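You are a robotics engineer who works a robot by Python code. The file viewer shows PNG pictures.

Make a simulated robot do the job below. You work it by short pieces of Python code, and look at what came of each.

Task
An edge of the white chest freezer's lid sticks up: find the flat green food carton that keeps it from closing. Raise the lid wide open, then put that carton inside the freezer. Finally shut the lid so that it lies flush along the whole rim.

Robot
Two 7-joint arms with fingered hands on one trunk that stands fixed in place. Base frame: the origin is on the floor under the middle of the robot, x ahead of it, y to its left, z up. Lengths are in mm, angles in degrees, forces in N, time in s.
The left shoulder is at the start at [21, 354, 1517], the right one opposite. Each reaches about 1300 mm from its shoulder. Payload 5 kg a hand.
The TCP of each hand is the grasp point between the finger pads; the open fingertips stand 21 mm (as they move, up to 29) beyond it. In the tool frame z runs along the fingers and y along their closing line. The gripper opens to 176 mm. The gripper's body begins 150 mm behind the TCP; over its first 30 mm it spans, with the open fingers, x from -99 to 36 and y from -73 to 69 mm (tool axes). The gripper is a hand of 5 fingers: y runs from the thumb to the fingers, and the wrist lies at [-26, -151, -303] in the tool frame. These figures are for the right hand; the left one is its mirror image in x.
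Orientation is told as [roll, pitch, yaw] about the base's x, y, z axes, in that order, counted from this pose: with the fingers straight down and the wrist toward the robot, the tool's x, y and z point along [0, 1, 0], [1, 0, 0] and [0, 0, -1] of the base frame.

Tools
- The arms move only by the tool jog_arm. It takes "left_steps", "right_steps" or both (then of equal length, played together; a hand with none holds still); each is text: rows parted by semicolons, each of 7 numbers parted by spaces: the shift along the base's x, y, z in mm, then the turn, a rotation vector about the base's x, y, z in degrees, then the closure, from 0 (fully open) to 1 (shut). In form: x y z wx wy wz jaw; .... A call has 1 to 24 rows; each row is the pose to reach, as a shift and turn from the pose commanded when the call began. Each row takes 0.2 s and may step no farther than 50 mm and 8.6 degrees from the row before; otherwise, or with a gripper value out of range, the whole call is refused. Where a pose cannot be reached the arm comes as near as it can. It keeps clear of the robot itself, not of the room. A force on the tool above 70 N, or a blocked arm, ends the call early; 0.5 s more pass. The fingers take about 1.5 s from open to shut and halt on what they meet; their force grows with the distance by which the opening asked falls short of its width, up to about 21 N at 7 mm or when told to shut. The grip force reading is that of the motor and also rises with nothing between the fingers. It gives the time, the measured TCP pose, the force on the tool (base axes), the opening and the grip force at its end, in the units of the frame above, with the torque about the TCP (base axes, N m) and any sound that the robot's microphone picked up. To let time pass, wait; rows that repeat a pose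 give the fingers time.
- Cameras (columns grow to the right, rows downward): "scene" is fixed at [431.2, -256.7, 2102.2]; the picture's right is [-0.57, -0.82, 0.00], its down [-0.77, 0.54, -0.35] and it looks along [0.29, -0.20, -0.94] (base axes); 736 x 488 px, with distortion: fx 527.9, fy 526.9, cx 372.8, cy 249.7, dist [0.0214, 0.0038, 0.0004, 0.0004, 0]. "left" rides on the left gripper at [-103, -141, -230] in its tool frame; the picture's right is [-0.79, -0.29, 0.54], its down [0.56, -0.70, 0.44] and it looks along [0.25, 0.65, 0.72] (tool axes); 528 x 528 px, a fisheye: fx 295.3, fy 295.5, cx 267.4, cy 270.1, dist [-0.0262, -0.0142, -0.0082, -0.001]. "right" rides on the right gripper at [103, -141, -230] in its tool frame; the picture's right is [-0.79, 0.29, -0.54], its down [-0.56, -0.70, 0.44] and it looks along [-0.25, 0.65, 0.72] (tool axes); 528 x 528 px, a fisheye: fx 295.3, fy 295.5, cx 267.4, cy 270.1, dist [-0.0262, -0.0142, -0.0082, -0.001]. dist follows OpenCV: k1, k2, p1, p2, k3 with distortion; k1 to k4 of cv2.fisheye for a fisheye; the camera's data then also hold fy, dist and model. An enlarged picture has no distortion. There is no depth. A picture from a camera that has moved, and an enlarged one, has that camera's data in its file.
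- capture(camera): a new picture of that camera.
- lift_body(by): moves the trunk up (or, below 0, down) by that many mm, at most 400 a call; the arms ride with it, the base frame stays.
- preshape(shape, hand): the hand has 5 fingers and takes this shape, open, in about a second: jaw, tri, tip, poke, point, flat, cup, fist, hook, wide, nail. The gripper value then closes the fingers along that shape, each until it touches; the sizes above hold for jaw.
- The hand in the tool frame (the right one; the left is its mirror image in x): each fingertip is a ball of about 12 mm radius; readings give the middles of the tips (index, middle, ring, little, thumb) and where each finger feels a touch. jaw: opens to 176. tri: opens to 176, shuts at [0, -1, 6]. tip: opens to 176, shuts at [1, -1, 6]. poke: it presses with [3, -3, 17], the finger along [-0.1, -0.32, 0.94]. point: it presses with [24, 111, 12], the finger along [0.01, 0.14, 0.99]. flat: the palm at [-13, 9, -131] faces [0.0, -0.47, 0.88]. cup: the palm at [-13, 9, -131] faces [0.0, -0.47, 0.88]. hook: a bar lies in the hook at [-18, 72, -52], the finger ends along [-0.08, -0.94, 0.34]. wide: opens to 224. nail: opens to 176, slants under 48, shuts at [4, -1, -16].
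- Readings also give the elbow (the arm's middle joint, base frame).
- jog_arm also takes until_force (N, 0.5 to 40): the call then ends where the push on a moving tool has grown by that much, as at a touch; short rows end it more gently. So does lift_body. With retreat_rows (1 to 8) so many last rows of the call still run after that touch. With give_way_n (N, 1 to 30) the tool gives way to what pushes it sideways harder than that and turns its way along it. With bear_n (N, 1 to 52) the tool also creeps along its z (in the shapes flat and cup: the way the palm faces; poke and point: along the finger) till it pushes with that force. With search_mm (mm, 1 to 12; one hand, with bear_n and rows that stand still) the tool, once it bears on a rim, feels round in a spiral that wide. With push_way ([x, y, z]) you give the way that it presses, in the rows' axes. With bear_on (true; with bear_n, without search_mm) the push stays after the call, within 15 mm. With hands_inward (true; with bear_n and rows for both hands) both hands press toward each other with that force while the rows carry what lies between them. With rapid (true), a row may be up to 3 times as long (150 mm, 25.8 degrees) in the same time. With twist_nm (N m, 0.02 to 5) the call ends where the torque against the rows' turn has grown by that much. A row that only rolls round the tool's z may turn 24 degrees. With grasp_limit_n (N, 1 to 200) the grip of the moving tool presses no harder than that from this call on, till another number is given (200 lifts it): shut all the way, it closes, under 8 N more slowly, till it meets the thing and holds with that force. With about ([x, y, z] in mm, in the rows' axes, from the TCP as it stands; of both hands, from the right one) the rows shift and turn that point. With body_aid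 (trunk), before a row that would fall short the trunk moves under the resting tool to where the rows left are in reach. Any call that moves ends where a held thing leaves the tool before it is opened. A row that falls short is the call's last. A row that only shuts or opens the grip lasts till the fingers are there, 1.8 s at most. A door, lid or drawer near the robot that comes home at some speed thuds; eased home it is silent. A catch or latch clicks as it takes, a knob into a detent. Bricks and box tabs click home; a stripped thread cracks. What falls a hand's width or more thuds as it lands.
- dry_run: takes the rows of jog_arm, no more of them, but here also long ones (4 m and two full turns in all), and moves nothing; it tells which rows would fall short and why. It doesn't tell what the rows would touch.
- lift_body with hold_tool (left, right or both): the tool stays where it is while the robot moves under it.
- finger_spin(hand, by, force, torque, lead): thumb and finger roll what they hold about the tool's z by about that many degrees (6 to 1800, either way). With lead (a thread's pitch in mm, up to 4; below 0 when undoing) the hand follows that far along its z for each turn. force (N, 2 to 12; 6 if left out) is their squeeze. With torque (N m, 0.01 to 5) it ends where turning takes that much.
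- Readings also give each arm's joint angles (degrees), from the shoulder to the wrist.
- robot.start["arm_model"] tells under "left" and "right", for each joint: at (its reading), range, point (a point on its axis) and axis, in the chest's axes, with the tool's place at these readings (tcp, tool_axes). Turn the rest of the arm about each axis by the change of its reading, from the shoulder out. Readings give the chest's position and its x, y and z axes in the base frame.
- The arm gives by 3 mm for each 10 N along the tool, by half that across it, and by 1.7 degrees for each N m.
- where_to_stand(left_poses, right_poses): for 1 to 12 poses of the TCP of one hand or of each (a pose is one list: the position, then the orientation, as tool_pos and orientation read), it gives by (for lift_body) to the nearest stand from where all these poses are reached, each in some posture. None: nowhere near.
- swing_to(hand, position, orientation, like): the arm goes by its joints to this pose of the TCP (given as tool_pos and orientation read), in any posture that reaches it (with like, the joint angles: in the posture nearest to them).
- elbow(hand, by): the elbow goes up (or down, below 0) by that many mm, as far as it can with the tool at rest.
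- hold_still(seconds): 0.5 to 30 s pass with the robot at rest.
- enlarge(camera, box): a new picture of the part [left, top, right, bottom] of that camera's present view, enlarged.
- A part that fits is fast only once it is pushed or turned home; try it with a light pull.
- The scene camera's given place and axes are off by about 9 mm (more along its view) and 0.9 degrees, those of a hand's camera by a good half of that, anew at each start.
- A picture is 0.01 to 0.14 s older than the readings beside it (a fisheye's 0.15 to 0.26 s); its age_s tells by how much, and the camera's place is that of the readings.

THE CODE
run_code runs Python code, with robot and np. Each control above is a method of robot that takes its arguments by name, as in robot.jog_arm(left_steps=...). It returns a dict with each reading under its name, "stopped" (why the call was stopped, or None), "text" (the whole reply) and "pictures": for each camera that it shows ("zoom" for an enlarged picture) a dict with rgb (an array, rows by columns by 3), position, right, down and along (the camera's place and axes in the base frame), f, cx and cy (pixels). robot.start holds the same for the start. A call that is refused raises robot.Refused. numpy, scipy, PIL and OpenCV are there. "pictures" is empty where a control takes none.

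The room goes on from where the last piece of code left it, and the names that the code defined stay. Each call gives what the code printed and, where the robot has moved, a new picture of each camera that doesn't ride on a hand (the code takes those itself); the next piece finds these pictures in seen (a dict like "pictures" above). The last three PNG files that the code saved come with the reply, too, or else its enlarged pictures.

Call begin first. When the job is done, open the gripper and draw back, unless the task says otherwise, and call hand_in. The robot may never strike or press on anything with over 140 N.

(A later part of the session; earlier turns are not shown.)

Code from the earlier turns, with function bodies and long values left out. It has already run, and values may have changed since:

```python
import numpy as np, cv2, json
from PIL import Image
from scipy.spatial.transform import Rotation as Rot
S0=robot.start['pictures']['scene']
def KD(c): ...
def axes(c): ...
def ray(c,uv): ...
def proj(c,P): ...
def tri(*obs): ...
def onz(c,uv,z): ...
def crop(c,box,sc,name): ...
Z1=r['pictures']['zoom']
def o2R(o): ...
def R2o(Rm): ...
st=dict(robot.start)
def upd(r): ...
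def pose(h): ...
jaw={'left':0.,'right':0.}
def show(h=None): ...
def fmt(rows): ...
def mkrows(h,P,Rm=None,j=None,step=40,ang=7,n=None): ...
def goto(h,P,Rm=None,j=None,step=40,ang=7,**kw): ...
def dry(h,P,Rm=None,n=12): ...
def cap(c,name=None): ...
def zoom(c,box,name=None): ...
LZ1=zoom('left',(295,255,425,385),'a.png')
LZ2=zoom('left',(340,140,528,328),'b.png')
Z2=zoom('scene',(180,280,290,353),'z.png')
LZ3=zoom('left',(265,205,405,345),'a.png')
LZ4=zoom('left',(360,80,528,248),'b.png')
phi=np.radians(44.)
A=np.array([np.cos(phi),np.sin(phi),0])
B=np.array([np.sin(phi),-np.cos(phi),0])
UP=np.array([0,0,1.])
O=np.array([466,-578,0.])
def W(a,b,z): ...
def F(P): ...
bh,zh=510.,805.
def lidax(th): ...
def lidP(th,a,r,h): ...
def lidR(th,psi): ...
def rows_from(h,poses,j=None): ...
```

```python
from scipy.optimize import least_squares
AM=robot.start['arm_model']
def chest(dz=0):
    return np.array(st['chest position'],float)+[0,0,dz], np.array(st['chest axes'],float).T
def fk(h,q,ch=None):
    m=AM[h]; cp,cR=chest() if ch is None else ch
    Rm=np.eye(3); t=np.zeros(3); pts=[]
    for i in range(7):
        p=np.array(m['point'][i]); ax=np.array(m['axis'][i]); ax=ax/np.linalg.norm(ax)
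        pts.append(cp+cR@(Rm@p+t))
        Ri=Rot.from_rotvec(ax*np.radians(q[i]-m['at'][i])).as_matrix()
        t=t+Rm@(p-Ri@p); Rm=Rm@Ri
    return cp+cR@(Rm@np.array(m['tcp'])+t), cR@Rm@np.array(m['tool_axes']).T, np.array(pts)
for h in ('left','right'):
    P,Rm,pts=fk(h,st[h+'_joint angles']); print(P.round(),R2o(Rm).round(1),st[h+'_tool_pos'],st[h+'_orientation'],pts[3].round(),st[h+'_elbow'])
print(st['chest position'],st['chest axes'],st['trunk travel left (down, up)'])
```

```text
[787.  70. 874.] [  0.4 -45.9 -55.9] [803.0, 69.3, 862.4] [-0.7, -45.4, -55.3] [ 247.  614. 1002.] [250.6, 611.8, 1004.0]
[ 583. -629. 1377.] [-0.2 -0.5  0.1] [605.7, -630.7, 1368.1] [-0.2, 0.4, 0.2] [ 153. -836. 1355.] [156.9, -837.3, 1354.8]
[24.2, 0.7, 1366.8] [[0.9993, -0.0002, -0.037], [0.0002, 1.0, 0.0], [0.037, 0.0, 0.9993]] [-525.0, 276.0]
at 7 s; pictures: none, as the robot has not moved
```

```python
def ik(h,P,Rm,q0,ch=None,wreg=0.02,wmid=0.15):
    rg=np.array(AM[h]['range']); mid=rg.mean(1); half=(rg[:,1]-rg[:,0])/2
    P=np.array(P)-np.array([20,0,-10])
    def f(q):
        p,R_,pts=fk(h,q,ch)
        return np.r_[p-P,Rot.from_matrix(R_@Rm.T).as_rotvec(degrees=True)*5,wreg*(q-q0),wmid*30*((q-mid)/half)**3]
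    s=least_squares(f,np.clip(q0,rg[:,0]+1.1,rg[:,1]-1.1),bounds=(rg[:,0]+1,rg[:,1]-1),max_nfev=40)
    q=s.x; return q,np.linalg.norm(s.fun[:6]),np.min(np.minimum(q-rg[:,0],rg[:,1]-q))
def iks(h,P,Rm,ch=None,n=10,seed=0):
    rg=np.array(AM[h]['range']); rs=np.random.RandomState(seed); out=[]
    for i in range(n):
        q,e,m=ik(h,P,Rm,rs.uniform(rg[:,0],rg[:,1]),ch,wreg=0.0)
        if e<5 and not any(np.abs(q-o[0]).max()<15 for o in out): out.append((q,e,m))
    return out
import time; t0=time.time()
for dz in (0,-150):
  ch=chest(dz)
  for a_,psi,dl in [(150,25,15),(380,20,15)]:
    ps=[(lidP(9,a_,600,60),lidR(9+dl,psi))]+[(lidP(th,a_,470,25),lidR(th+dl*(1-th/45.),psi)) for th in (9,30,50,70,90,100)]
    for q,e,m in iks('right',*ps[1],ch,n=8):
        print('dz',dz,a_,psi)
        for P,Rm in ps:
            q,e,m=ik('right',P,Rm,q,ch); print('   ',q.round(),round(e,1),round(m),'elb',fk('right',q,ch)[2][3].round(),'wr',fk('right',q,ch)[2][5].round())
print(time.time()-t0)
```

```text
dz 0 150 25
    [-31.  28. -25. 132.  81.  63. -72.] 0.1 12 elb [-191. -577.  973.] wr [ 184. -309.  937.]
    [-24.  31. -18. 118.  83.  58. -60.] 0.0 26 elb [-133. -603.  962.] wr [ 271. -399.  867.]
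    [-17.  47.  -8. 139. 131.  65. -87.] 0.1 5 elb [ -54. -714. 1028.] wr [ 315. -445. 1099.]
    [ -3.  67.  -4. 136. 163.  72. -83.] 35.5 1 elb [  44. -813. 1170.] wr [ 396. -521. 1238.]
    [-18. 146. -23. 111. 163.  31.  15.] 38.6 1 elb [ 189. -644. 1739.] wr [ 508. -713. 1411.]
    [-32. 127.  12.  76.  87. -24.  77.] 0.1 20 elb [ 221. -749. 1601.] wr [ 668. -810. 1500.]
    [-55. 127.  38.  48. 114. -36.  41.] 0.2 11 elb [ 306. -736. 1521.] wr [ 742. -888. 1512.]
dz 0 150 25
    [-23.  41. -37. 132. -93. -78. 106.] 0.1 12 elb [-111. -661.  995.] wr [ 184. -309.  937.]
    [-19.  41. -27. 118. -91. -69. 119.] 0.0 26 elb [ -85. -666.  991.] wr [ 271. -399.  867.]
    [-18.  40.  -5. 139. -48. -60.  87.] 0.1 5 elb [ -73. -674.  995.] wr [ 315. -445. 1099.]
    [  2.  50.   8. 136.  -2. -71.  70.] 0.1 8 elb [  62. -738. 1049.] wr [ 403. -536. 1287.]
    [ 28.  67.  -5. 113.  28. -70.  70.] 0.0 31 elb [ 145. -811. 1207.] wr [ 525. -662. 1425.]
    [ 63.  60. -26.  76.  43. -68.  50.] 0.0 47 elb [ 268. -779. 1270.] wr [ 668. -810. 1500.]
    [ 80.  52. -37.  47.  49. -64.  36.] 0.0 45 elb [ 344. -735. 1334.] wr [ 743. -888. 1512.]
dz 0 380 20
    [ -4.  10. -38. 114.  85.  67. -91.] 0.0 30 elb [   6. -415.  871.] wr [ 359. -125.  942.]
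    [  1.  14. -31. 101.  85.  63. -78.] 0.0 37 elb [  53. -460.  879.] wr [ 446. -215.  871.]
    [  12.   17.  -24.  120.  123.   67. -111.] 0.1 24 elb [ 142. -485.  899.] wr [ 491. -262. 1106.]
    [  30.   16.  -11.  118.  153.   77. -131.] 0.1 11 elb [ 287. -483.  963.] wr [ 579. -353. 1297.]
    [  51.    8.    7.   96.  163.   80. -151.] 0.1 1 elb [ 421. -429. 1074.] wr [ 703. -481. 1436.]
    [  78.    5.   32.   56.  151.   69. -164.] 0.1 8 elb [ 511. -416. 1281.] wr [ 848. -632. 1512.]
    [  98.   18.   55.    9.  122.   50. -154.] 14.0 7 elb [ 483. -533. 1443.] wr [ 907. -703. 1515.]
dz 0 380 20
    [  1.  15. -44. 114. -91. -75.  89.] 0.0 30 elb [  47. -461.  879.] wr [ 359. -125.  942.]
    [  4.  19. -37. 101. -91. -68. 102.] 0.0 42 elb [  78. -494.  890.] wr [ 445. -215.  871.]
    [ 12.  18. -25. 120. -56. -67.  70.] 0.0 24 elb [ 144. -490.  901.] wr [ 490. -262. 1106.]
    [ 30.  16. -12. 118. -27. -78.  49.] 0.0 26 elb [ 287. -486.  964.] wr [ 579. -354. 1297.]
    [ 51.  21.  -6.  96.  -8. -83.  43.] 0.0 32 elb [ 400. -528. 1090.] wr [ 703. -482. 1436.]
    [ 74.  26. -11.  56.   6. -73.  39.] 0.0 42 elb [ 464. -565. 1264.] wr [ 848. -632. 1512.]
    [ 96.  22. -11.   9.   5. -53.  32.] 13.9 7 elb [ 482. -536. 1441.] wr [ 907. -703. 1515.]
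dz 0 380 20
    [ -1.  13. -42. 114. -93. -72.  89.] 0.0 30 elb [  29. -442.  875.] wr [ 359. -125.  942.]
    [  4.  18. -36. 101. -91. -68. 102.] 0.0 41 elb [  75. -491.  889.] wr [ 445. -215.  871.]
    [ 12.  17. -25. 120. -56. -67.  70.] 0.0 24 elb [ 144. -489.  901.] wr [ 490. -262. 1106.]
    [ 30.  16. -12. 118. -27. -78.  49.] 0.0 26 elb [ 287. -486.  964.] wr [ 579. -354. 1297.]
    [ 51.  21.  -6.  96.  -8. -83.  43.] 0.0 32 elb [ 400. -528. 1090.] wr [ 703. -482. 1436.]
    [ 74.  26. -11.  56.   6. -73.  39.] 0.0 42 elb [ 464. -565. 1264.] wr [ 848. -632. 1512.]
    [ 96.  22. -11.   9.   5. -53.  32.] 13.9 7 elb [ 482. -536. 1441.] wr [ 907. -703. 1515.]
dz -150 150 25
    [-28.  27. -24. 143.  86.  61. -86.] 33.0 1 elb [-167. -564.  805.] wr [ 201. -299.  891.]
    [-25.  33. -11. 136.  99.  55. -80.] 0.1 8 elb [-133. -620.  823.] wr [ 271. -399.  867.]
    [ -4.  56.  -8. 143. 145.  74. -93.] 43.8 1 elb [  33. -764.  931.] wr [ 349. -452. 1060.]
    [  40.    1.   20.  136.  163.   89. -171.] 34.5 1 elb [ 361. -377.  850.] wr [ 422. -491. 1294.]
    [  63.    9.   25.  108.  163.   96. -171.] 37.4 1 elb [ 469. -448. 1013.] wr [ 546. -621. 1435.]
    [  83.   19.   30.   66.  163.   88. -171.] 22.0 1 elb [ 488. -531. 1180.] wr [ 681. -793. 1509.]
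    [  98.   28.   29.   31.  163.   75. -171.] 0.3 1 elb [ 448. -604. 1297.] wr [ 743. -888. 1512.]
dz -150 150 25
    [-19.  39. -35. 143. -90. -76.  93.] 33.0 1 elb [ -91. -653.  832.] wr [ 201. -299.  891.]
    [-23.  40. -16. 136. -79. -62. 101.] 0.1 8 elb [-104. -669.  849.] wr [ 271. -399.  867.]
    [ -5.  30.   4. 143. -31. -58.  62.] 43.7 1 elb [  11. -606.  785.] wr [ 349. -453. 1060.]
    [ 21.  68.   2. 136.  15. -82.  76.] 0.1 8 elb [ 119. -816. 1053.] wr [ 403. -536. 1287.]
    [ 59.  71. -24. 108.  38. -77.  67.] 0.0 36 elb [ 186. -822. 1154.] wr [ 525. -662. 1425.]
    [ 88.  60. -45.  67.  50. -73.  47.] 0.0 42 elb [ 295. -773. 1230.] wr [ 668. -810. 1500.]
    [102.  47. -50.  31.  53. -68.  30.] 0.1 29 elb [ 374. -698. 1307.] wr [ 743. -888. 1512.]
dz -150 150 25
    [-25.  31. -27. 143. -93. -66.  94.] 33.0 1 elb [-145. -595.  812.] wr [ 201. -299.  891.]
    [-24.  36. -13. 136. -80. -58. 100.] 0.1 8 elb [-121. -642.  834.] wr [ 271. -399.  867.]
    [ -5.  29.   5. 143. -31. -58.  61.] 43.7 1 elb [  11. -599.  781.] wr [ 349. -453. 1060.]
    [ 21.  67.   2. 136.  15. -82.  76.] 0.1 8 elb [ 121. -815. 1050.] wr [ 403. -536. 1287.]
    [ 59.  71. -24. 108.  38. -77.  67.] 0.0 36 elb [ 187. -822. 1153.] wr [ 525. -662. 1425.]
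    [ 88.  60. -45.  67.  50. -73.  47.] 0.0 42 elb [ 295. -773. 1229.] wr [ 668. -810. 1500.]
    [102.  47. -50.  31.  53. -68.  30.] 0.1 29 elb [ 374. -698. 1307.] wr [ 743. -888. 1512.]
dz -150 380 20
    [   3.    8.  -39.  128.   95.   69. -112.] 0.1 16 elb [  64. -403.  721.] wr [ 359. -125.  942.]
    [  5.  15. -30. 117.  98.  62. -99.] 0.0 27 elb [  84. -468.  734.] wr [ 446. -215.  871.]
    [  24.   16.  -23.  128.  134.   77. -127.] 0.1 16 elb [ 239. -477.  783.] wr [ 491. -261. 1106.]
    [  45.   11.   -8.  117.  155.   87. -145.] 0.1 9 elb [ 387. -442.  886.] wr [ 579. -353. 1297.]
    [  66.    5.    9.   91.  159.   87. -158.] 0.1 5 elb [ 486. -404. 1036.] wr [ 703. -482. 1436.]
    [  94.    5.   40.   43.  138.   69. -165.] 0.1 7 elb [ 515. -418. 1273.] wr [ 848. -632. 1512.]
    [ 106.   17.   53.    9.  121.   55. -153.] 37.5 7 elb [ 468. -528. 1361.] wr [ 880. -691. 1495.]
dz -150 380 20
    [  6.  12. -43. 128. -83. -74.  68.] 0.0 16 elb [  91. -435.  728.] wr [ 359. -125.  942.]
    [  6.  18. -33. 117. -81. -65.  82.] 0.0 27 elb [  96. -489.  741.] wr [ 445. -215.  871.]
    [ 23.  13. -21. 128. -46. -75.  50.] 0.0 16 elb [ 233. -455.  775.] wr [ 490. -262. 1106.]
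    [ 45.  11.  -8. 117. -25. -87.  35.] 0.0 27 elb [ 387. -442.  886.] wr [ 579. -354. 1297.]
    [ 65.  15.  -1.  91. -11. -90.  32.] 0.0 25 elb [ 470. -484. 1036.] wr [ 703. -482. 1436.]
    [ 89.  21.  -5.  43.  -1. -76.  32.] 0.0 39 elb [ 491. -528. 1237.] wr [ 848. -632. 1512.]
    [105.  21.  -7.   9.  -1. -57.  31.] 37.4 7 elb [ 468. -529. 1360.] wr [ 880. -691. 1495.]
dz -150 380 20
    [  4.  10. -41. 128. -84. -71.  68.] 0.0 16 elb [  76. -418.  724.] wr [ 359. -125.  942.]
    [  6.  18. -32. 117. -81. -64.  82.] 0.0 27 elb [  94. -485.  740.] wr [ 445. -215.  871.]
    [ 23.  13. -21. 128. -46. -75.  50.] 0.0 16 elb [ 232. -454.  774.] wr [ 490. -262. 1106.]
    [ 45.  11.  -8. 117. -25. -87.  35.] 0.0 27 elb [ 387. -442.  886.] wr [ 579. -354. 1297.]
    [ 65.  15.  -1.  91. -11. -90.  32.] 0.0 25 elb [ 470. -484. 1036.] wr [ 703. -482. 1436.]
    [ 89.  21.  -5.  43.  -1. -76.  32.] 0.0 39 elb [ 491. -528. 1237.] wr [ 848. -632. 1512.]
    [105.  21.  -7.   9.  -1. -57.  31.] 37.4 7 elb [ 468. -529. 1360.] wr [ 880. -691. 1495.]
19.852710962295532
at 7 s; pictures: none, as the robot has not moved
```

```python
Pm=W(300,-20,1300); Rm_=lidR(55,12)
q,e,m=ik('right',Pm,Rm_,np.array([20,25,-15,120,-35,-70,60.])); print(Pm,R2o(Rm_),q.round(),e,m,fk('right',q)[2].round())
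try:
    r=upd(robot.swing_to(hand='right',position=list(Pm),orientation=list(R2o(Rm_)),like=list(q))); show()
except robot.Refused as ex: print('refused',ex)
R1=cap('right','r.png')
```

```text
[ 667.90877269 -355.21569286 1300.        ] [ 12. -35. -46.] [  39.  -12.  -18.  140.  -57. -108.   13.] 0.1466074838088436 4.133308286636691 [[  22. -268. 1367.]
 [  22. -353. 1367.]
 [ 111. -323. 1251.]
 [ 345. -241. 1002.]
 [ 380. -221. 1148.]
 [ 383. -208. 1461.]
 [ 425. -239. 1445.]]
left t 17.8 pos [801.9, 68.8, 860.2] ori [0.2, -45.3, -55.3] F [0.5, -0.5, -0.1] T [0.03, -0.01, 0.05] w 176.0 gf 0.2 elb [251.9, 615.9, 1004.7] J [29.7, 34.7, -46.8, 92.7, 110.0, -17.6, -68.3] stop None
right t 17.8 pos [668.9, -355.4, 1300.7] ori [11.8, -35.1, -45.9] F [-0.4, 1.1, -0.2] T [0.0, 0.0, 0.0] w 176.2 gf 0.1 elb [334.5, -626.8, 1648.9] J [136.2, 36.5, -121.5, 140.5, 55.0, -111.1, 138.2] stop None
at 18 s; pictures: scene, r.png
```

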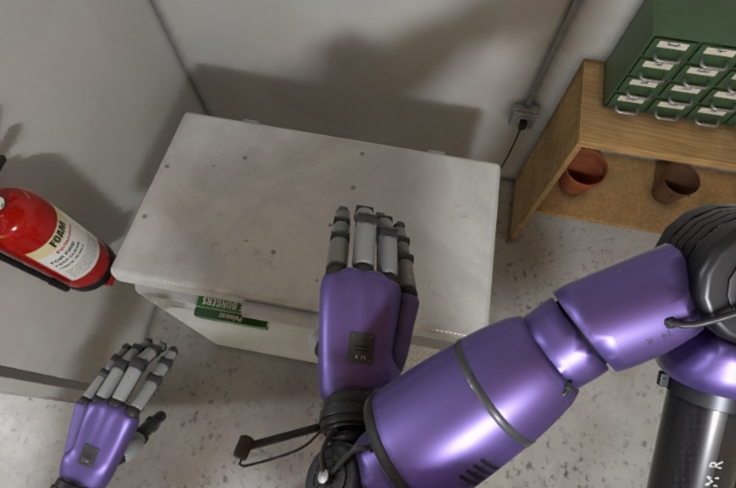

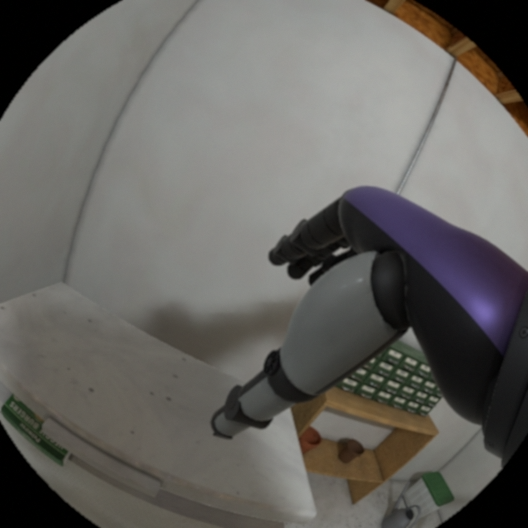

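```python
Pm=W(380,260,1230); Rm_=lidR(55,15)
q,e,m=ik('right',Pm,Rm_,np.array([40,25,-9,108,-17,-80,46.])); print(Pm,R2o(Rm_),q.round(),e,m,fk('right',q)[2].round())
try:
    r=upd(robot.swing_to(hand='right',position=list(Pm),orientation=list(R2o(Rm_)),like=list(q))); show()
except robot.Refused as ex: print('refused',ex)
```

```text
[ 919.96030045 -501.05816731 1230.        ] [ 15. -35. -46.] [ 41.  12.  -8. 111. -25. -87.  39.] 0.03540492505852195 27.964253599043175 [[  22. -268. 1367.]
 [  22. -354. 1367.]
 [ 116. -384. 1255.]
 [ 365. -451. 1015.]
 [ 470. -428. 1122.]
 [ 626. -366. 1387.]
 [ 670. -396. 1372.]]
left t 23.4 pos [801.9, 68.9, 859.8] ori [0.3, -45.3, -55.4] F [0.1, -0.2, -0.1] T [-0.03, -0.01, 0.01] w 176.0 gf 0.2 elb [250.0, 612.3, 1004.0] J [29.5, 34.5, -46.5, 92.6, 109.9, -17.9, -68.5] stop None
right t 23.4 pos [919.7, -501.6, 1230.3] ori [15.3, -35.0, -46.2] F [0.3, -0.4, 0.1] T [0.0, -0.05, 0.02] w 176.2 gf 0.1 elb [350.4, -715.3, 1260.3] J [70.0, 50.4, -60.7, 111.8, 7.2, -94.5, 87.6] stop None
at 23 s; pictures: scene
```

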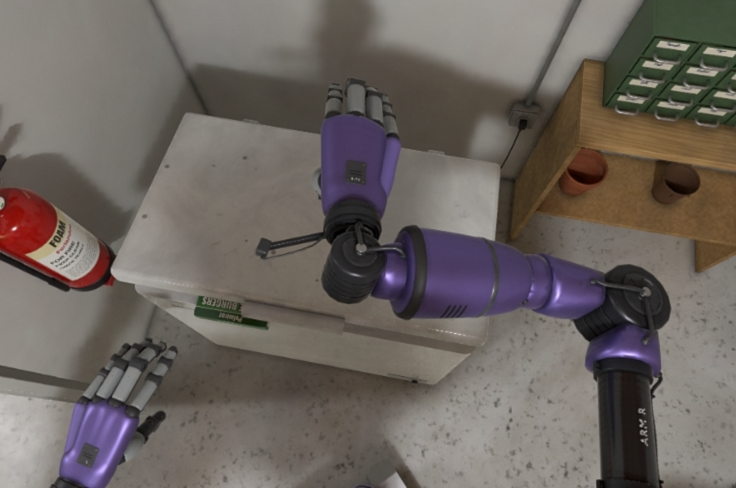

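```python
a_,psi=390,10
pre=(lidP(9,a_,610,25),lidR(24,psi))
ps=[(W(390,100,1120),lidR(42,psi)),(W(390,-60,1020),lidR(28,psi)),pre]+[(lidP(th,a_,470,25),lidR(th+15*(1-th/45.),psi)) for th in (9,20,35,50,65,80,90)]
r=robot.dry_run(right_steps=fmt(rows_from('right',ps))); print(r['text'])
print(pre[0],F(pre[0]))
```

```text
every row is in reach
right fingertips at the last pose, as now bent (base frame): [[1195.0, -753.0, 1297.0], [1175.0, -775.0, 1291.0], [1154.0, -796.0, 1293.0], [1124.0, -811.0, 1318.0], [1052.0, -622.0, 1245.0]]
[ 685.01036018 -243.36481655  925.11723219] [390.  -88.6 925.1]
at 23 s; pictures: scene
```

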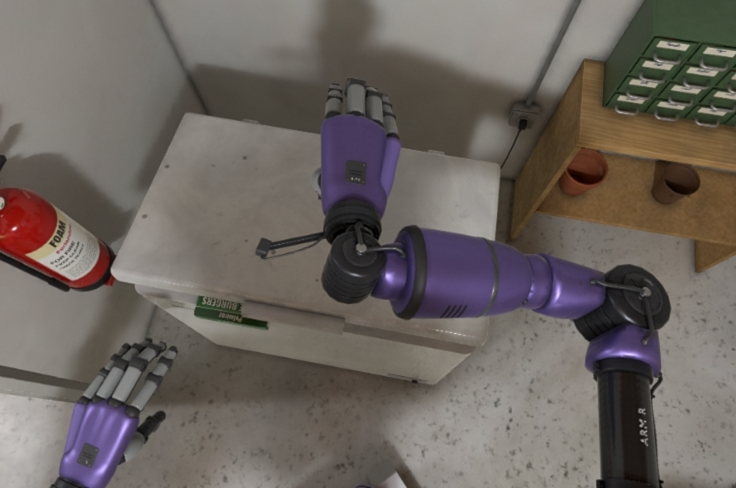

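```python
goto('right',*ps[0],j=0.25); goto('right',*ps[1]); goto('right',*pre)
print(st['right_fingertips'])
R1=cap('right','r.png'); L3=cap('left','l.png')
```

```text
right t 25.6 pos [814.4, -379.4, 1116.7] ori [9.5, -48.1, -45.8] F [1.2, -0.3, 0.0] T [-0.03, 0.01, -0.04] w 133.4 gf 0.0 elb [387.3, -641.6, 1177.7] J [62.4, 39.5, -77.3, 120.6, -20.5, -115.8, 92.5] stop None
right t 27.0 pos [712.1, -261.1, 1024.9] ori [10.3, -62.3, -46.3] F [0.2, 0.6, -1.4] T [0.0, 0.11, 0.0] w 133.4 gf 0.0 elb [297.2, -521.2, 983.9] J [35.5, 23.7, -73.8, 114.9, -66.1, -114.1, 79.6] stop None
ERR 9.2 ["right joints allow a turn about the tool's z of: [90.0, -310.0]"]
right t 28.1 pos [681.8, -246.4, 924.1] ori [10.5, -66.2, -46.6] F [1.1, -0.7, -0.9] T [0.01, 0.08, -0.02] w 133.4 gf 0.1 elb [178.3, -480.5, 907.8] J [17.9, 18.3, -64.5, 104.4, -82.7, -102.0, 86.8] stop None
ERR 4.5 ["right joints allow a turn about the tool's z of: [100.0, -290.0]"]
[[10.2, 78.0, 6.9], [-18.7, 77.9, 7.0], [-48.0, 78.4, -0.4], [-75.0, 79.4, -24.1], [-0.9, -79.8, 5.1]]
at 28 s; pictures: scene, r.png, l.png
```

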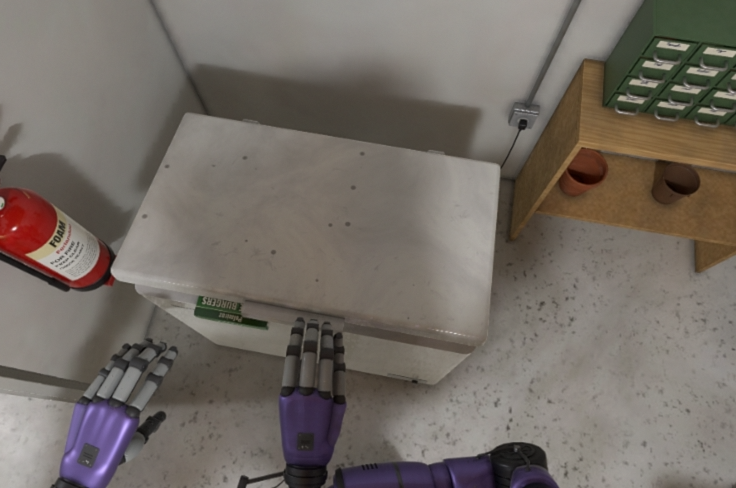

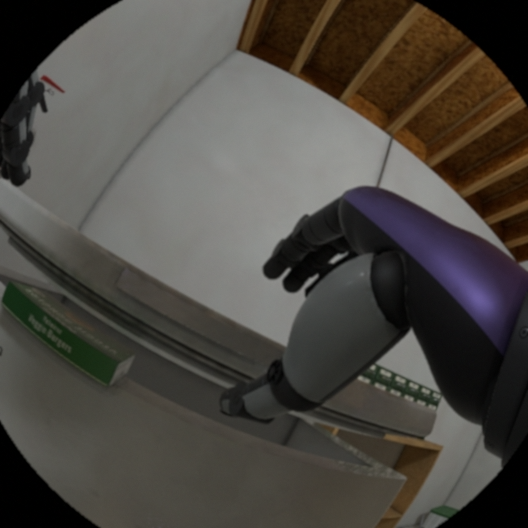

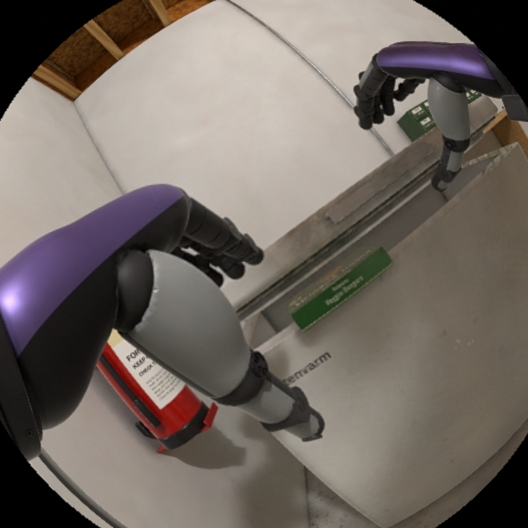

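```python
RZ1=zoom('right',(0,220,200,420),'a.png')
RZ2=zoom('right',(270,350,450,528),'b.png')
print(F(RZ1['position']))
im=RZ1['rgb'].copy()
def draw(c,im,P,col,r=2):
    for u,v in proj(c,P): cv2.circle(im,(int(round(u)),int(round(v))),r,col,-1)
draw(RZ1,im,[W(a,0,795) for a in range(300,860,20)],(255,0,0))
draw(RZ1,im,[W(a,0,878) for a in range(300,860,20)],(0,0,255))
draw(RZ1,im,[W(547,-30,920),W(547,-32,899),W(504,-37,824),W(504,-37,791),W(504,75,824)],(255,255,0))
Image.fromarray(im).resize((1056,1056),Image.BICUBIC).save('a.png')
```

```text
[ 446.1 -368.7  893.4]
at 28 s; pictures: b.png, a.png
```

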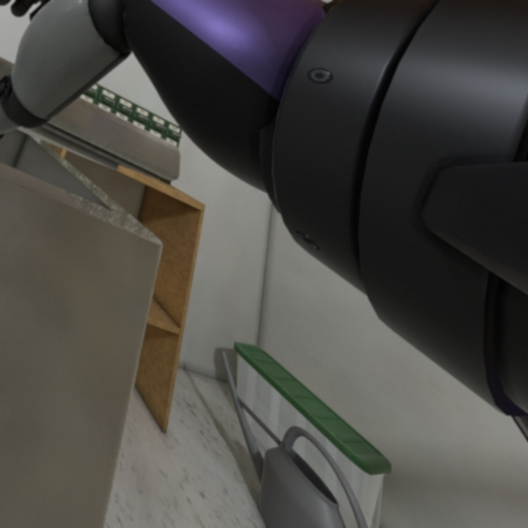

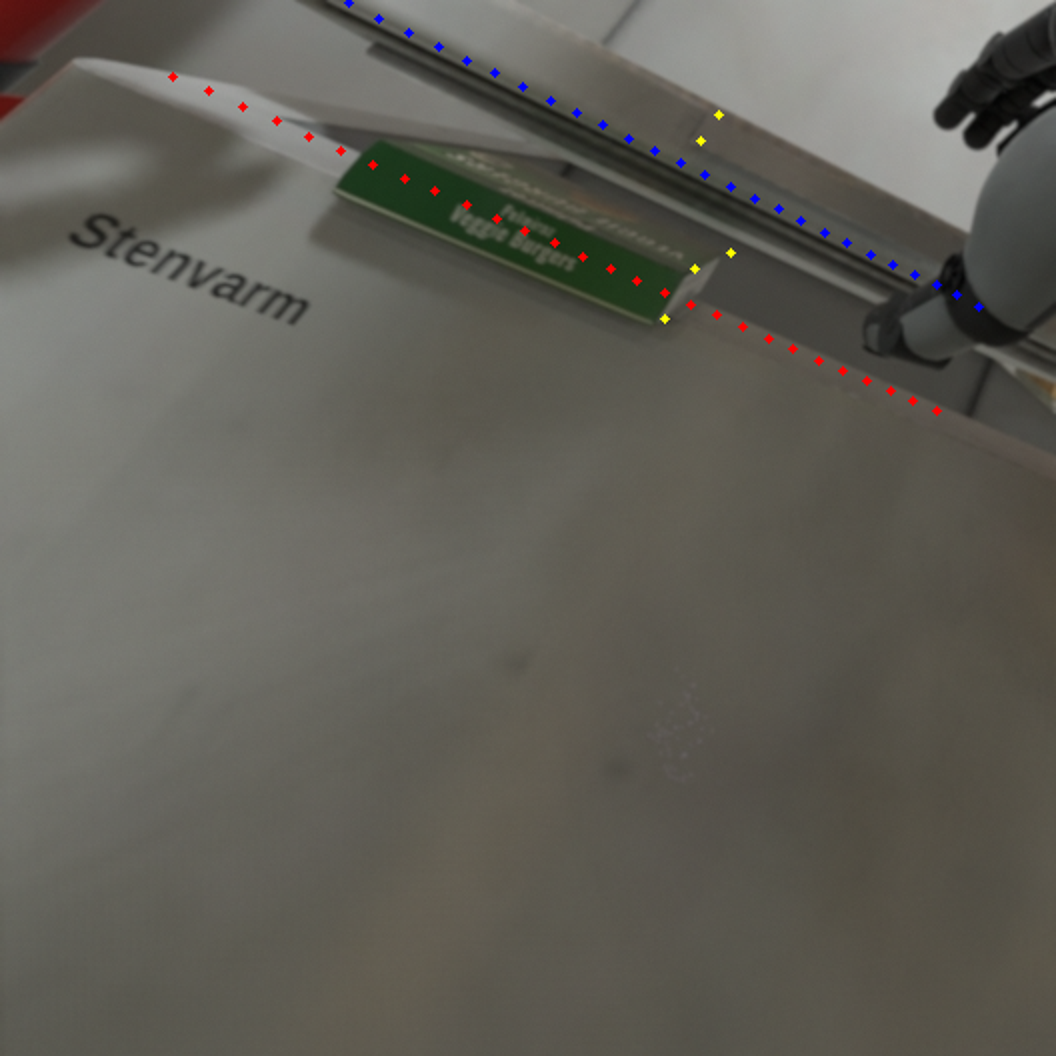

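```python
goto('right',W(390,-70,908),lidR(14,8))
goto('right',W(390,36,904),lidR(14,8),step=15,until_force=6)
print(F(pose('right')[0]),st['right_fingertips'])
L3=cap('left','l.png'); LZ6=zoom('left',(330,100,480,250),'a.png')
```

```text
right t 29.0 pos [696.6, -256.1, 908.5] ori [6.2, -75.6, -44.0] F [1.0, 0.0, 0.2] T [0.05, 0.09, 0.03] w 133.5 gf 0.1 elb [173.7, -465.1, 904.0] J [17.1, 16.6, -63.0, 94.1, -91.6, -100.2, 91.3] stop None
right t 33.9 pos [771.7, -333.6, 903.6] ori [8.1, -75.7, -46.0] F [0.3, 0.1, 0.6] T [0.01, 0.02, 0.01] w 133.5 gf 0.0 elb [198.7, -501.6, 919.4] J [20.0, 20.8, -57.8, 90.3, -86.3, -94.4, 97.7] stop None
[389.7  36.6 903.6] [[10.2, 78.0, 6.9], [-18.7, 77.9, 7.0], [-48.0, 78.4, -0.4], [-75.0, 79.4, -24.1], [-0.9, -79.8, 5.1]]
at 34 s; pictures: scene, l.png, a.png
```

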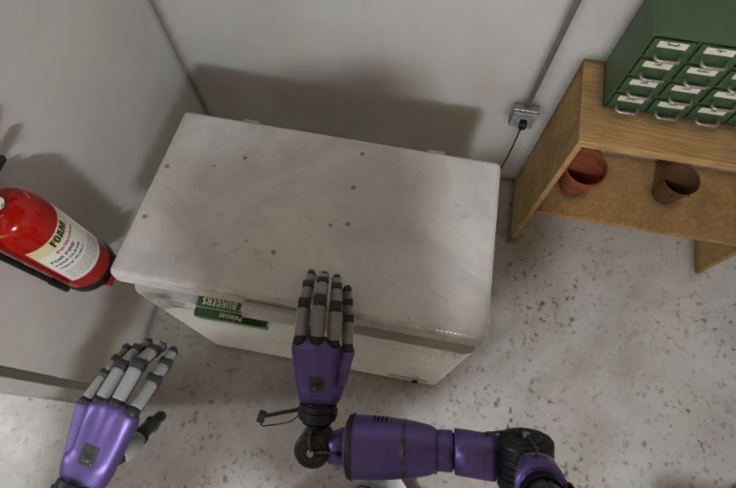

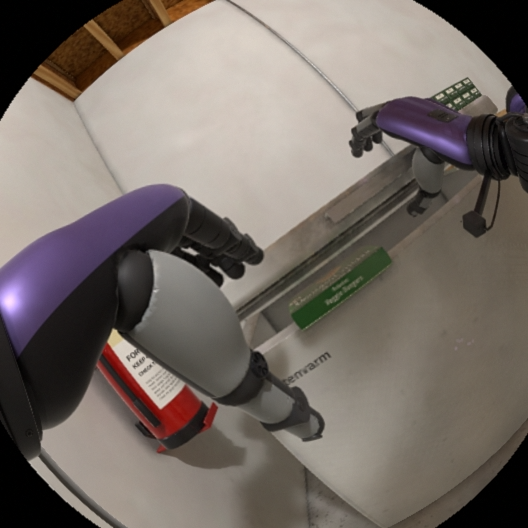

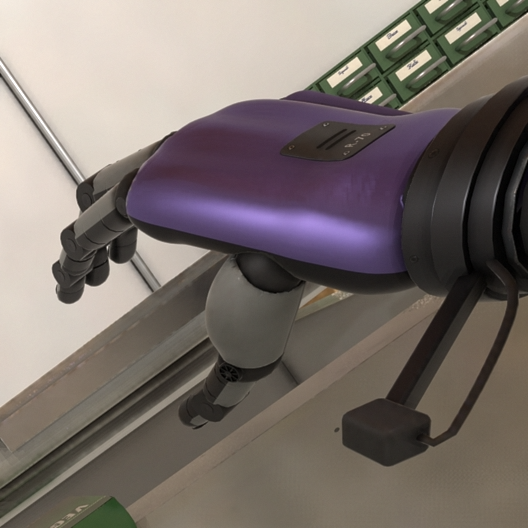

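```python
def touches(h): return {k:v for k,v in st.items() if k.startswith(h) and 'touch' in k}
def FF(h): f=np.array(st[h+'_wrist_force']); return np.array([f@A,f@B,f[2]]).round(1)
def step(h,d,w=(0,0,0),j=None,n=2,hold=2,**kw):
    if j is not None: jaw[h]=j
    d=np.array(d,float); w=np.array(w,float)
    rows=[list(d*(i+1)/n)+list(w*(i+1)/n)+[jaw[h]] for i in range(n)]+[list(d)+list(w)+[jaw[h]]]*hold
    r=robot.jog_arm(**{h+'_steps':fmt(rows)},**kw)
    for k in list(st):
        if 'touch' in k: del st[k]
    upd(r)
    print(F(pose(h)[0]),'F',FF(h),'T',st[h+'_wrist_torque'],'w',st[h+'_grip_width'],'gf',st[h+'_gripper_force'],r['stopped'],extra(r))
    return r
def extra(r): return [l for l in r['text'].split('\n') if not any(k in l for k in ('tool_pos','orientation:','wrist_','grip_width','gripper_force','_shape','fingertips:','joint angles','_elbow','trunk travel','chest ','time:','joints allow','pictures'))]
step('right',[0,0,0],j=0.4)
for i in range(5):
    r=step('right',8*UP)
    if abs(FF('right')[2])>30: break
```

```text
[389.7  36.3 903.4] F [ 0.1 -0.5  0.3] T [-0.01, 0.02, 0.0] w 105.9 gf 0.1 None ['left_mean force: [-0.01, 0.06, 0.27]', 'right_mean force: [-0.32, 0.16, 0.02]']
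[388.8  36.3 910.8] F [ 0.4 -0.  -0.5] T [-0.01, -0.02, -0.01] w 105.9 gf 0.1 None ['left_mean force: [0.08, -0.22, -0.12]', 'right_mean force: [0.15, 0.19, 0.49]']
[390.9  35.4 918.5] F [-0.3  0.4 -0.6] T [-0.04, -0.07, -0.03] w 105.9 gf 0.0 None ['left_mean force: [0.22, -0.31, -0.13]', 'right_mean force: [-0.19, -0.06, 0.08]']
[390.   36.4 925.9] F [-0.4 -0.3 -2.3] T [-0.05, -0.05, 0.0] w 107.8 gf 0.0 None ['left_mean force: [0.35, 0.19, -0.02]', 'right_mean force: [0.21, -0.05, -2.86]', 'right_touch: [-, -, -, -, [0.2, -57.2, 3.2]]']
[389.4  36.3 931.8] F [ 0.7  1.6 -9.1] T [-0.09, -0.2, -0.01] w 106.5 gf 0.0 None ['left_mean force: [-0.04, -0.47, 0.1]', 'right_mean force: [2.99, -1.02, -9.39]', 'right_touch: [-, -, -, -, [0.1, -57.5, 3.4]]']
[390.4  37.4 942.2] F [ 0.6  4.  -8.5] T [-0.11, -0.21, -0.01] w 103.7 gf 0.0 None ['left_mean force: [-0.12, -0.09, 0.08]', 'right_mean force: [2.2, -1.5, -9.44]', 'right_touch: [-, -, -, -, [-0.1, -54.9, 4.8]]']
at 41 s; pictures: scene
```

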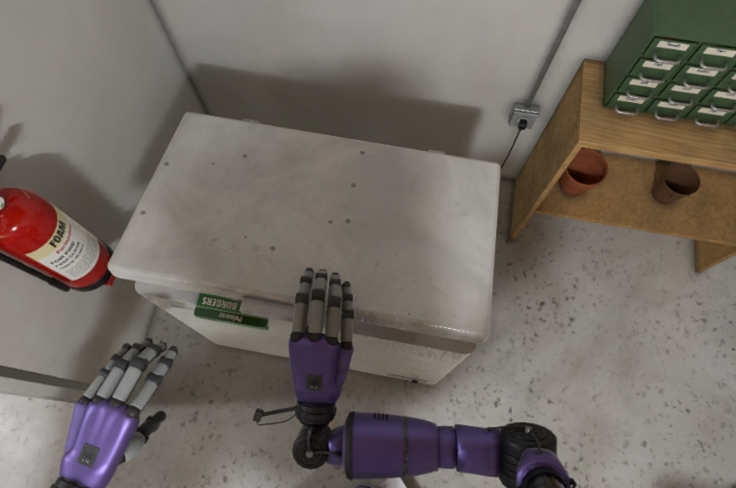

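```python
def arc(h,dth,drot=None,dr=0,per=2.5,hold=2,**kw):
    p0,R0_=pose(h); H=W(F(p0)[0],bh,zh); v=p0-H; r0=np.linalg.norm(v)
    drot=dth if drot is None else drot
    n=max(2,int(np.ceil(abs(dth)/per))); rows=[]
    for i in range(n):
        s=(i+1)/n; P=H+Rot.from_rotvec(A*np.radians(dth*s)).apply(v)*(r0+dr*s)/r0
        rows.append(list(P-p0)+list(A*drot*s)+[jaw[h]])
    rows+= [rows[-1]]*hold
    r=robot.jog_arm(**{h+'_steps':fmt(rows)},**kw)
    for k in list(st):
        if 'touch' in k: del st[k]
    upd(r); p=F(pose(h)[0]); ang=np.degrees(np.arctan2(p[2]-zh,bh-p[1])); er,en=lidax(ang); f=np.array(st.get(h+'_mean force',st[h+'_wrist_force']),float)
    print(p,'ang %.1f r %.0f'%(ang,np.hypot(p[2]-zh,bh-p[1])),'F rad %.1f tan %.1f a %.1f'%(f@er,f@en,f@A),'w',st[h+'_grip_width'],r['stopped'],[e for e in extra(r) if 'mean force' not in e],st[h+'_joint angles'])
    return r
arc('right',10); arc('right',10)
R2=cap('right','r.png'); L3=cap('left','l.png')
```

```text
[ 389.3   69.1 1021.3] ang 26.1 r 491 F rad -1.6 tan -5.4 a 1.5 w 103.4 None ['right_touch: [-, -, -, -, [1.1, -52.1, 5.3]]'] [22.9, 23.3, -50.3, 108.5, -72.2, -91.3, 80.2]
[ 390.9  112.8 1094.9] ang 36.1 r 492 F rad -2.6 tan -4.5 a 0.4 w 102.7 None ['right_touch: [-, -, -, -, [-1.0, -51.8, 4.8]]'] [28.4, 23.1, -41.8, 115.7, -56.0, -91.7, 68.2]
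at 44 s; pictures: scene, r.png, l.png
```

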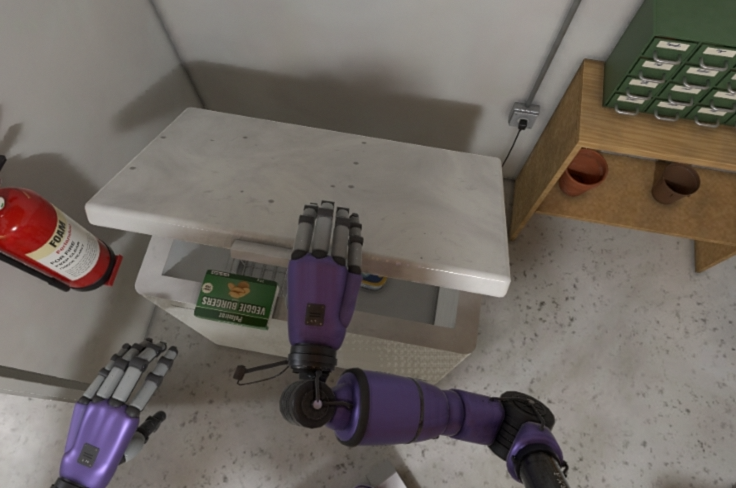

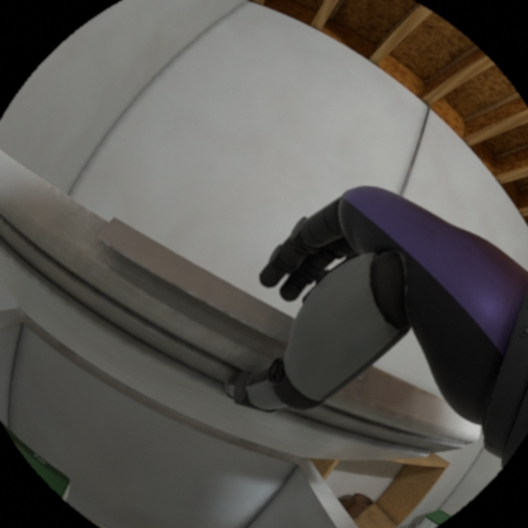

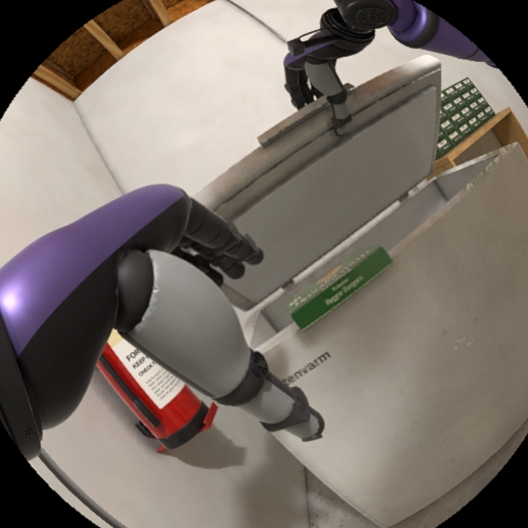

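```python
for i in range(3):
    r=arc('right',10,drot=9)
    if r['stopped']: break
R2=cap('right','r.png'); L3=cap('left','l.png')
```

```text
[ 389.8  168.6 1158.9] ang 46.0 r 492 F rad -3.0 tan -3.9 a 0.8 w 102.6 None ['right_touch: [-, -, -, -, [1.0, -52.1, 5.1]]'] [36.1, 22.6, -33.0, 116.4, -39.9, -94.3, 58.6]
[ 389.1  230.5 1214. ] ang 55.7 r 495 F rad -1.8 tan -3.4 a 1.6 w 103.8 None ['right_touch: [-, -, -, -, [0.0, -52.3, 5.6]]'] [44.6, 21.8, -24.7, 111.1, -26.5, -96.4, 51.3]
[ 390.9  305.8 1257.4] ang 65.7 r 496 F rad -0.9 tan -2.2 a 0.4 w 103.5 None ['right_touch: [-, -, -, -, [0.1, -51.3, 4.9]]'] [54.8, 21.1, -18.1, 98.9, -15.5, -97.1, 45.4]
at 49 s; pictures: scene, r.png, l.png
```

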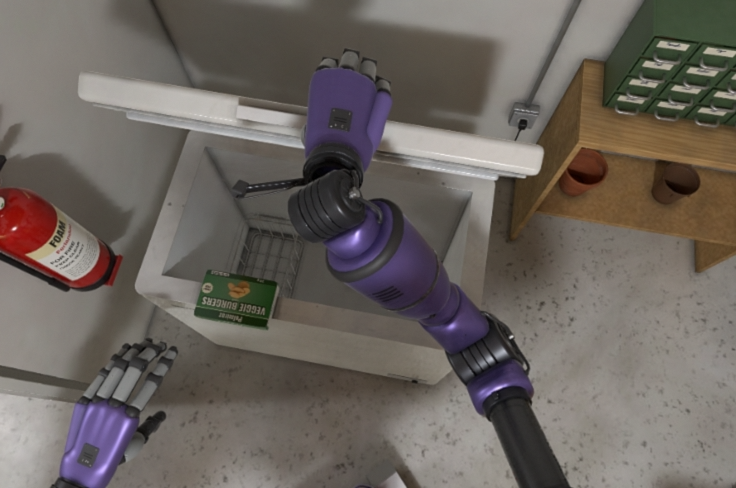

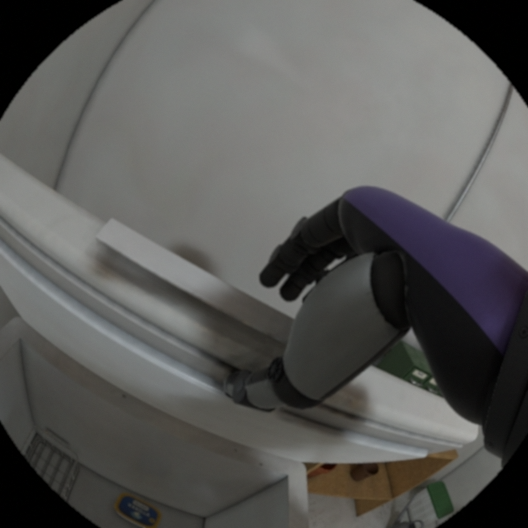

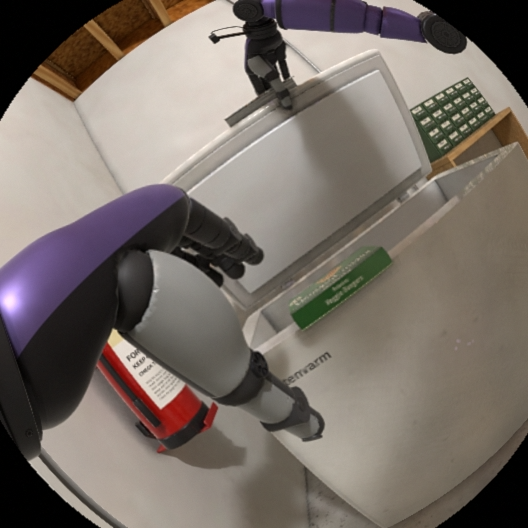

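```python
for i in range(3):
    r=arc('right',7,drot=5.5,dr=-2,until_force=8)
    if r['stopped']: break
R2=cap('right','r.png'); L3=cap('left','l.png')
```

```text
[ 391.7  364.7 1277.6] ang 72.9 r 494 F rad 0.5 tan -2.8 a 0.4 w 105.5 None ['right_touch: [-, -, -, -, [0.5, -53.7, 5.7]]'] [61.6, 20.7, -14.6, 87.4, -10.8, -95.1, 42.1]
[ 388.4  424.1 1288.1] ang 79.9 r 491 F rad 0.0 tan -2.4 a 1.4 w 104.0 None ['right_touch: [-, -, -, -, [-0.5, -52.8, 5.0]]'] [68.7, 20.5, -12.5, 73.9, -7.4, -91.9, 39.0]
[ 388.4  477.  1292.4] ang 86.1 r 489 F rad 0.3 tan -9.1 a 0.0 w 107.0 stopped in row 5 (right hand): the force on the tool changed by as much as was asked; the commanded pose now lies on the row's line, as far along as the tool got ['right_touch: [-, -, -, -, [-0.3, -56.8, 5.4]]', "stopped in row 5 (right hand): the force on the tool changed by as much as was asked; the commanded pose now lies on the row's line, as far along as the tool got"] [77.7, 19.9, -10.9, 56.0, -4.8, -86.8, 36.0]
at 59 s; pictures: scene, r.png, l.png
```

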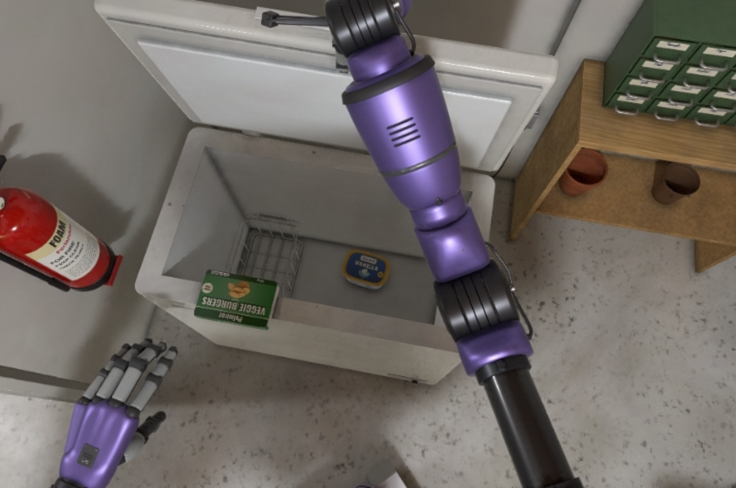

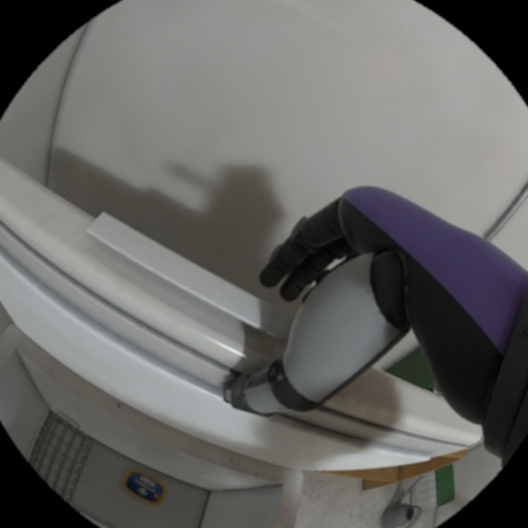

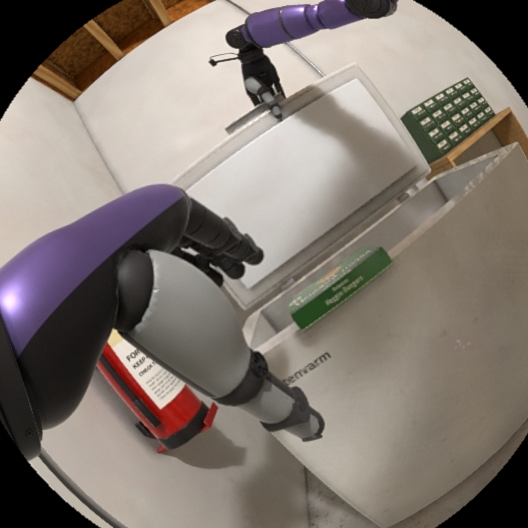

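```python
Sa=seen['scene']
P_open=pose('right')
step('right',-4*B,j=0.2)
r=upd(robot.hold_still(seconds=3)); print(extra(r))
Sb=cap('scene'); print(np.abs(Sa['rgb'][40:180,480:570].astype(float)-Sb['rgb'][40:180,480:570]).mean())
R2=cap('right','r.png')
```

```text
[ 387.4  477.5 1294.8] F [-0.2 -0.8  0.7] T [0.02, -0.01, -0.04] w 141.7 gf 0.0 None ['left_mean force: [-0.07, -0.14, -0.23]', 'right_mean force: [-0.07, 0.06, -0.19]']
['left_mean force: [0.07, -0.07, -0.07]', 'right_mean force: [-0.04, 0.12, 0.07]']
0.8203703703703704
at 64 s; pictures: scene, r.png
```

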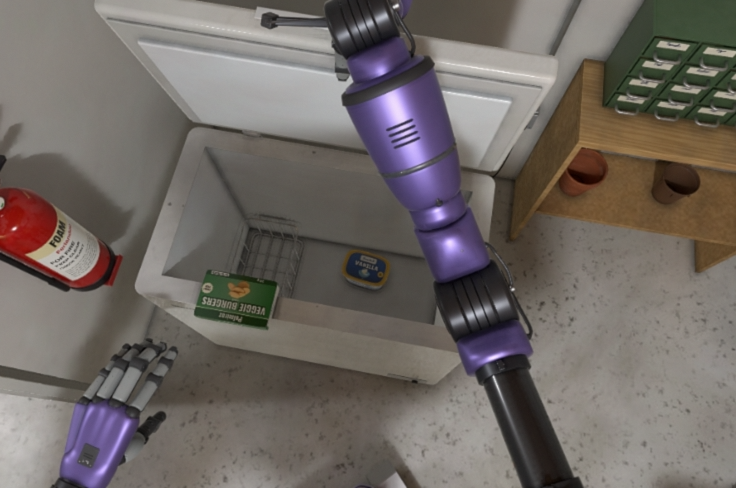

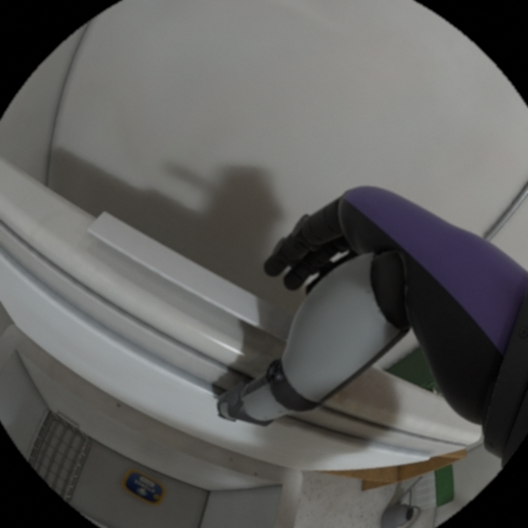

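```python
P_rel=pose('right')
er,en=lidax(80)
p,Rm=pose('right'); dry('right',p+115*er,Rm,n=3)
goto('right',p+115*er,Rm,step=20)
goto('right',W(390,270,1400),Rm)
R3=cap('right','r.png')
```

```text
every row is in reach
right fingertips at the last pose, as now bent (base frame): [[1127.0, -687.0, 1418.0], [1106.0, -709.0, 1414.0], [1086.0, -730.0, 1417.0], [1060.0, -745.0, 1436.0], [1006.0, -578.0, 1384.0]]
right t 65.4 pos [1062.2, -636.8, 1406.6] ori [7.9, -11.8, -46.0] F [0.4, -1.1, -1.1] T [0.03, 0.02, 0.02] w 141.7 gf 0.0 elb [503.1, -505.6, 1365.8] J [87.0, 18.3, -11.8, 52.7, -6.2, -91.9, 33.5] stop None
right t 66.9 pos [936.9, -499.5, 1396.4] ori [8.4, -13.0, -46.4] F [1.5, 0.2, -1.7] T [0.06, 0.24, 0.02] w 141.8 gf 0.1 elb [498.5, -480.4, 1262.5] J [74.9, 15.7, -13.8, 86.4, -8.8, -114.5, 37.9] stop None
ERR 4.9 ["right joints allow a turn about the tool's z of: [80.0, -130.0]"]
at 67 s; pictures: scene, r.png
```

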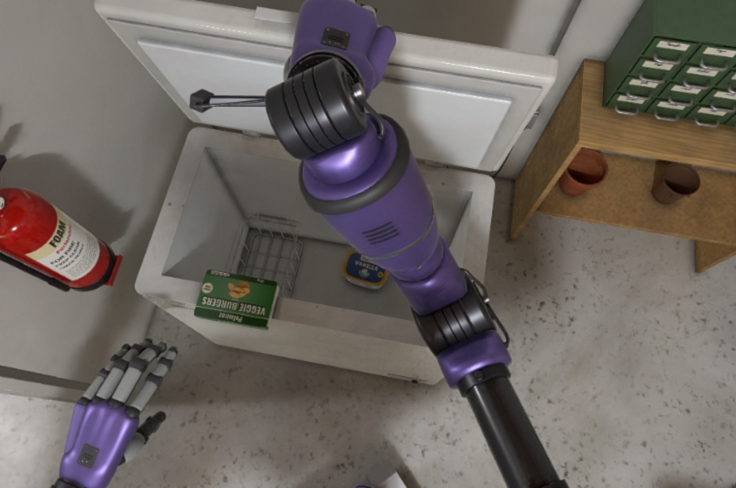

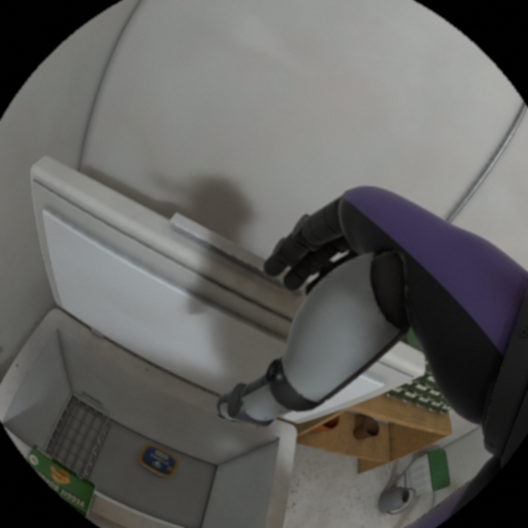

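```python
Z3=zoom('scene',(130,110,500,355),'a.png')
RZ3=zoom('right',(20,350,230,528),'b.png')
print(RZ3['rgb'].shape)
```

```text
(528, 528, 3)
at 67 s; pictures: a.png, b.png
```

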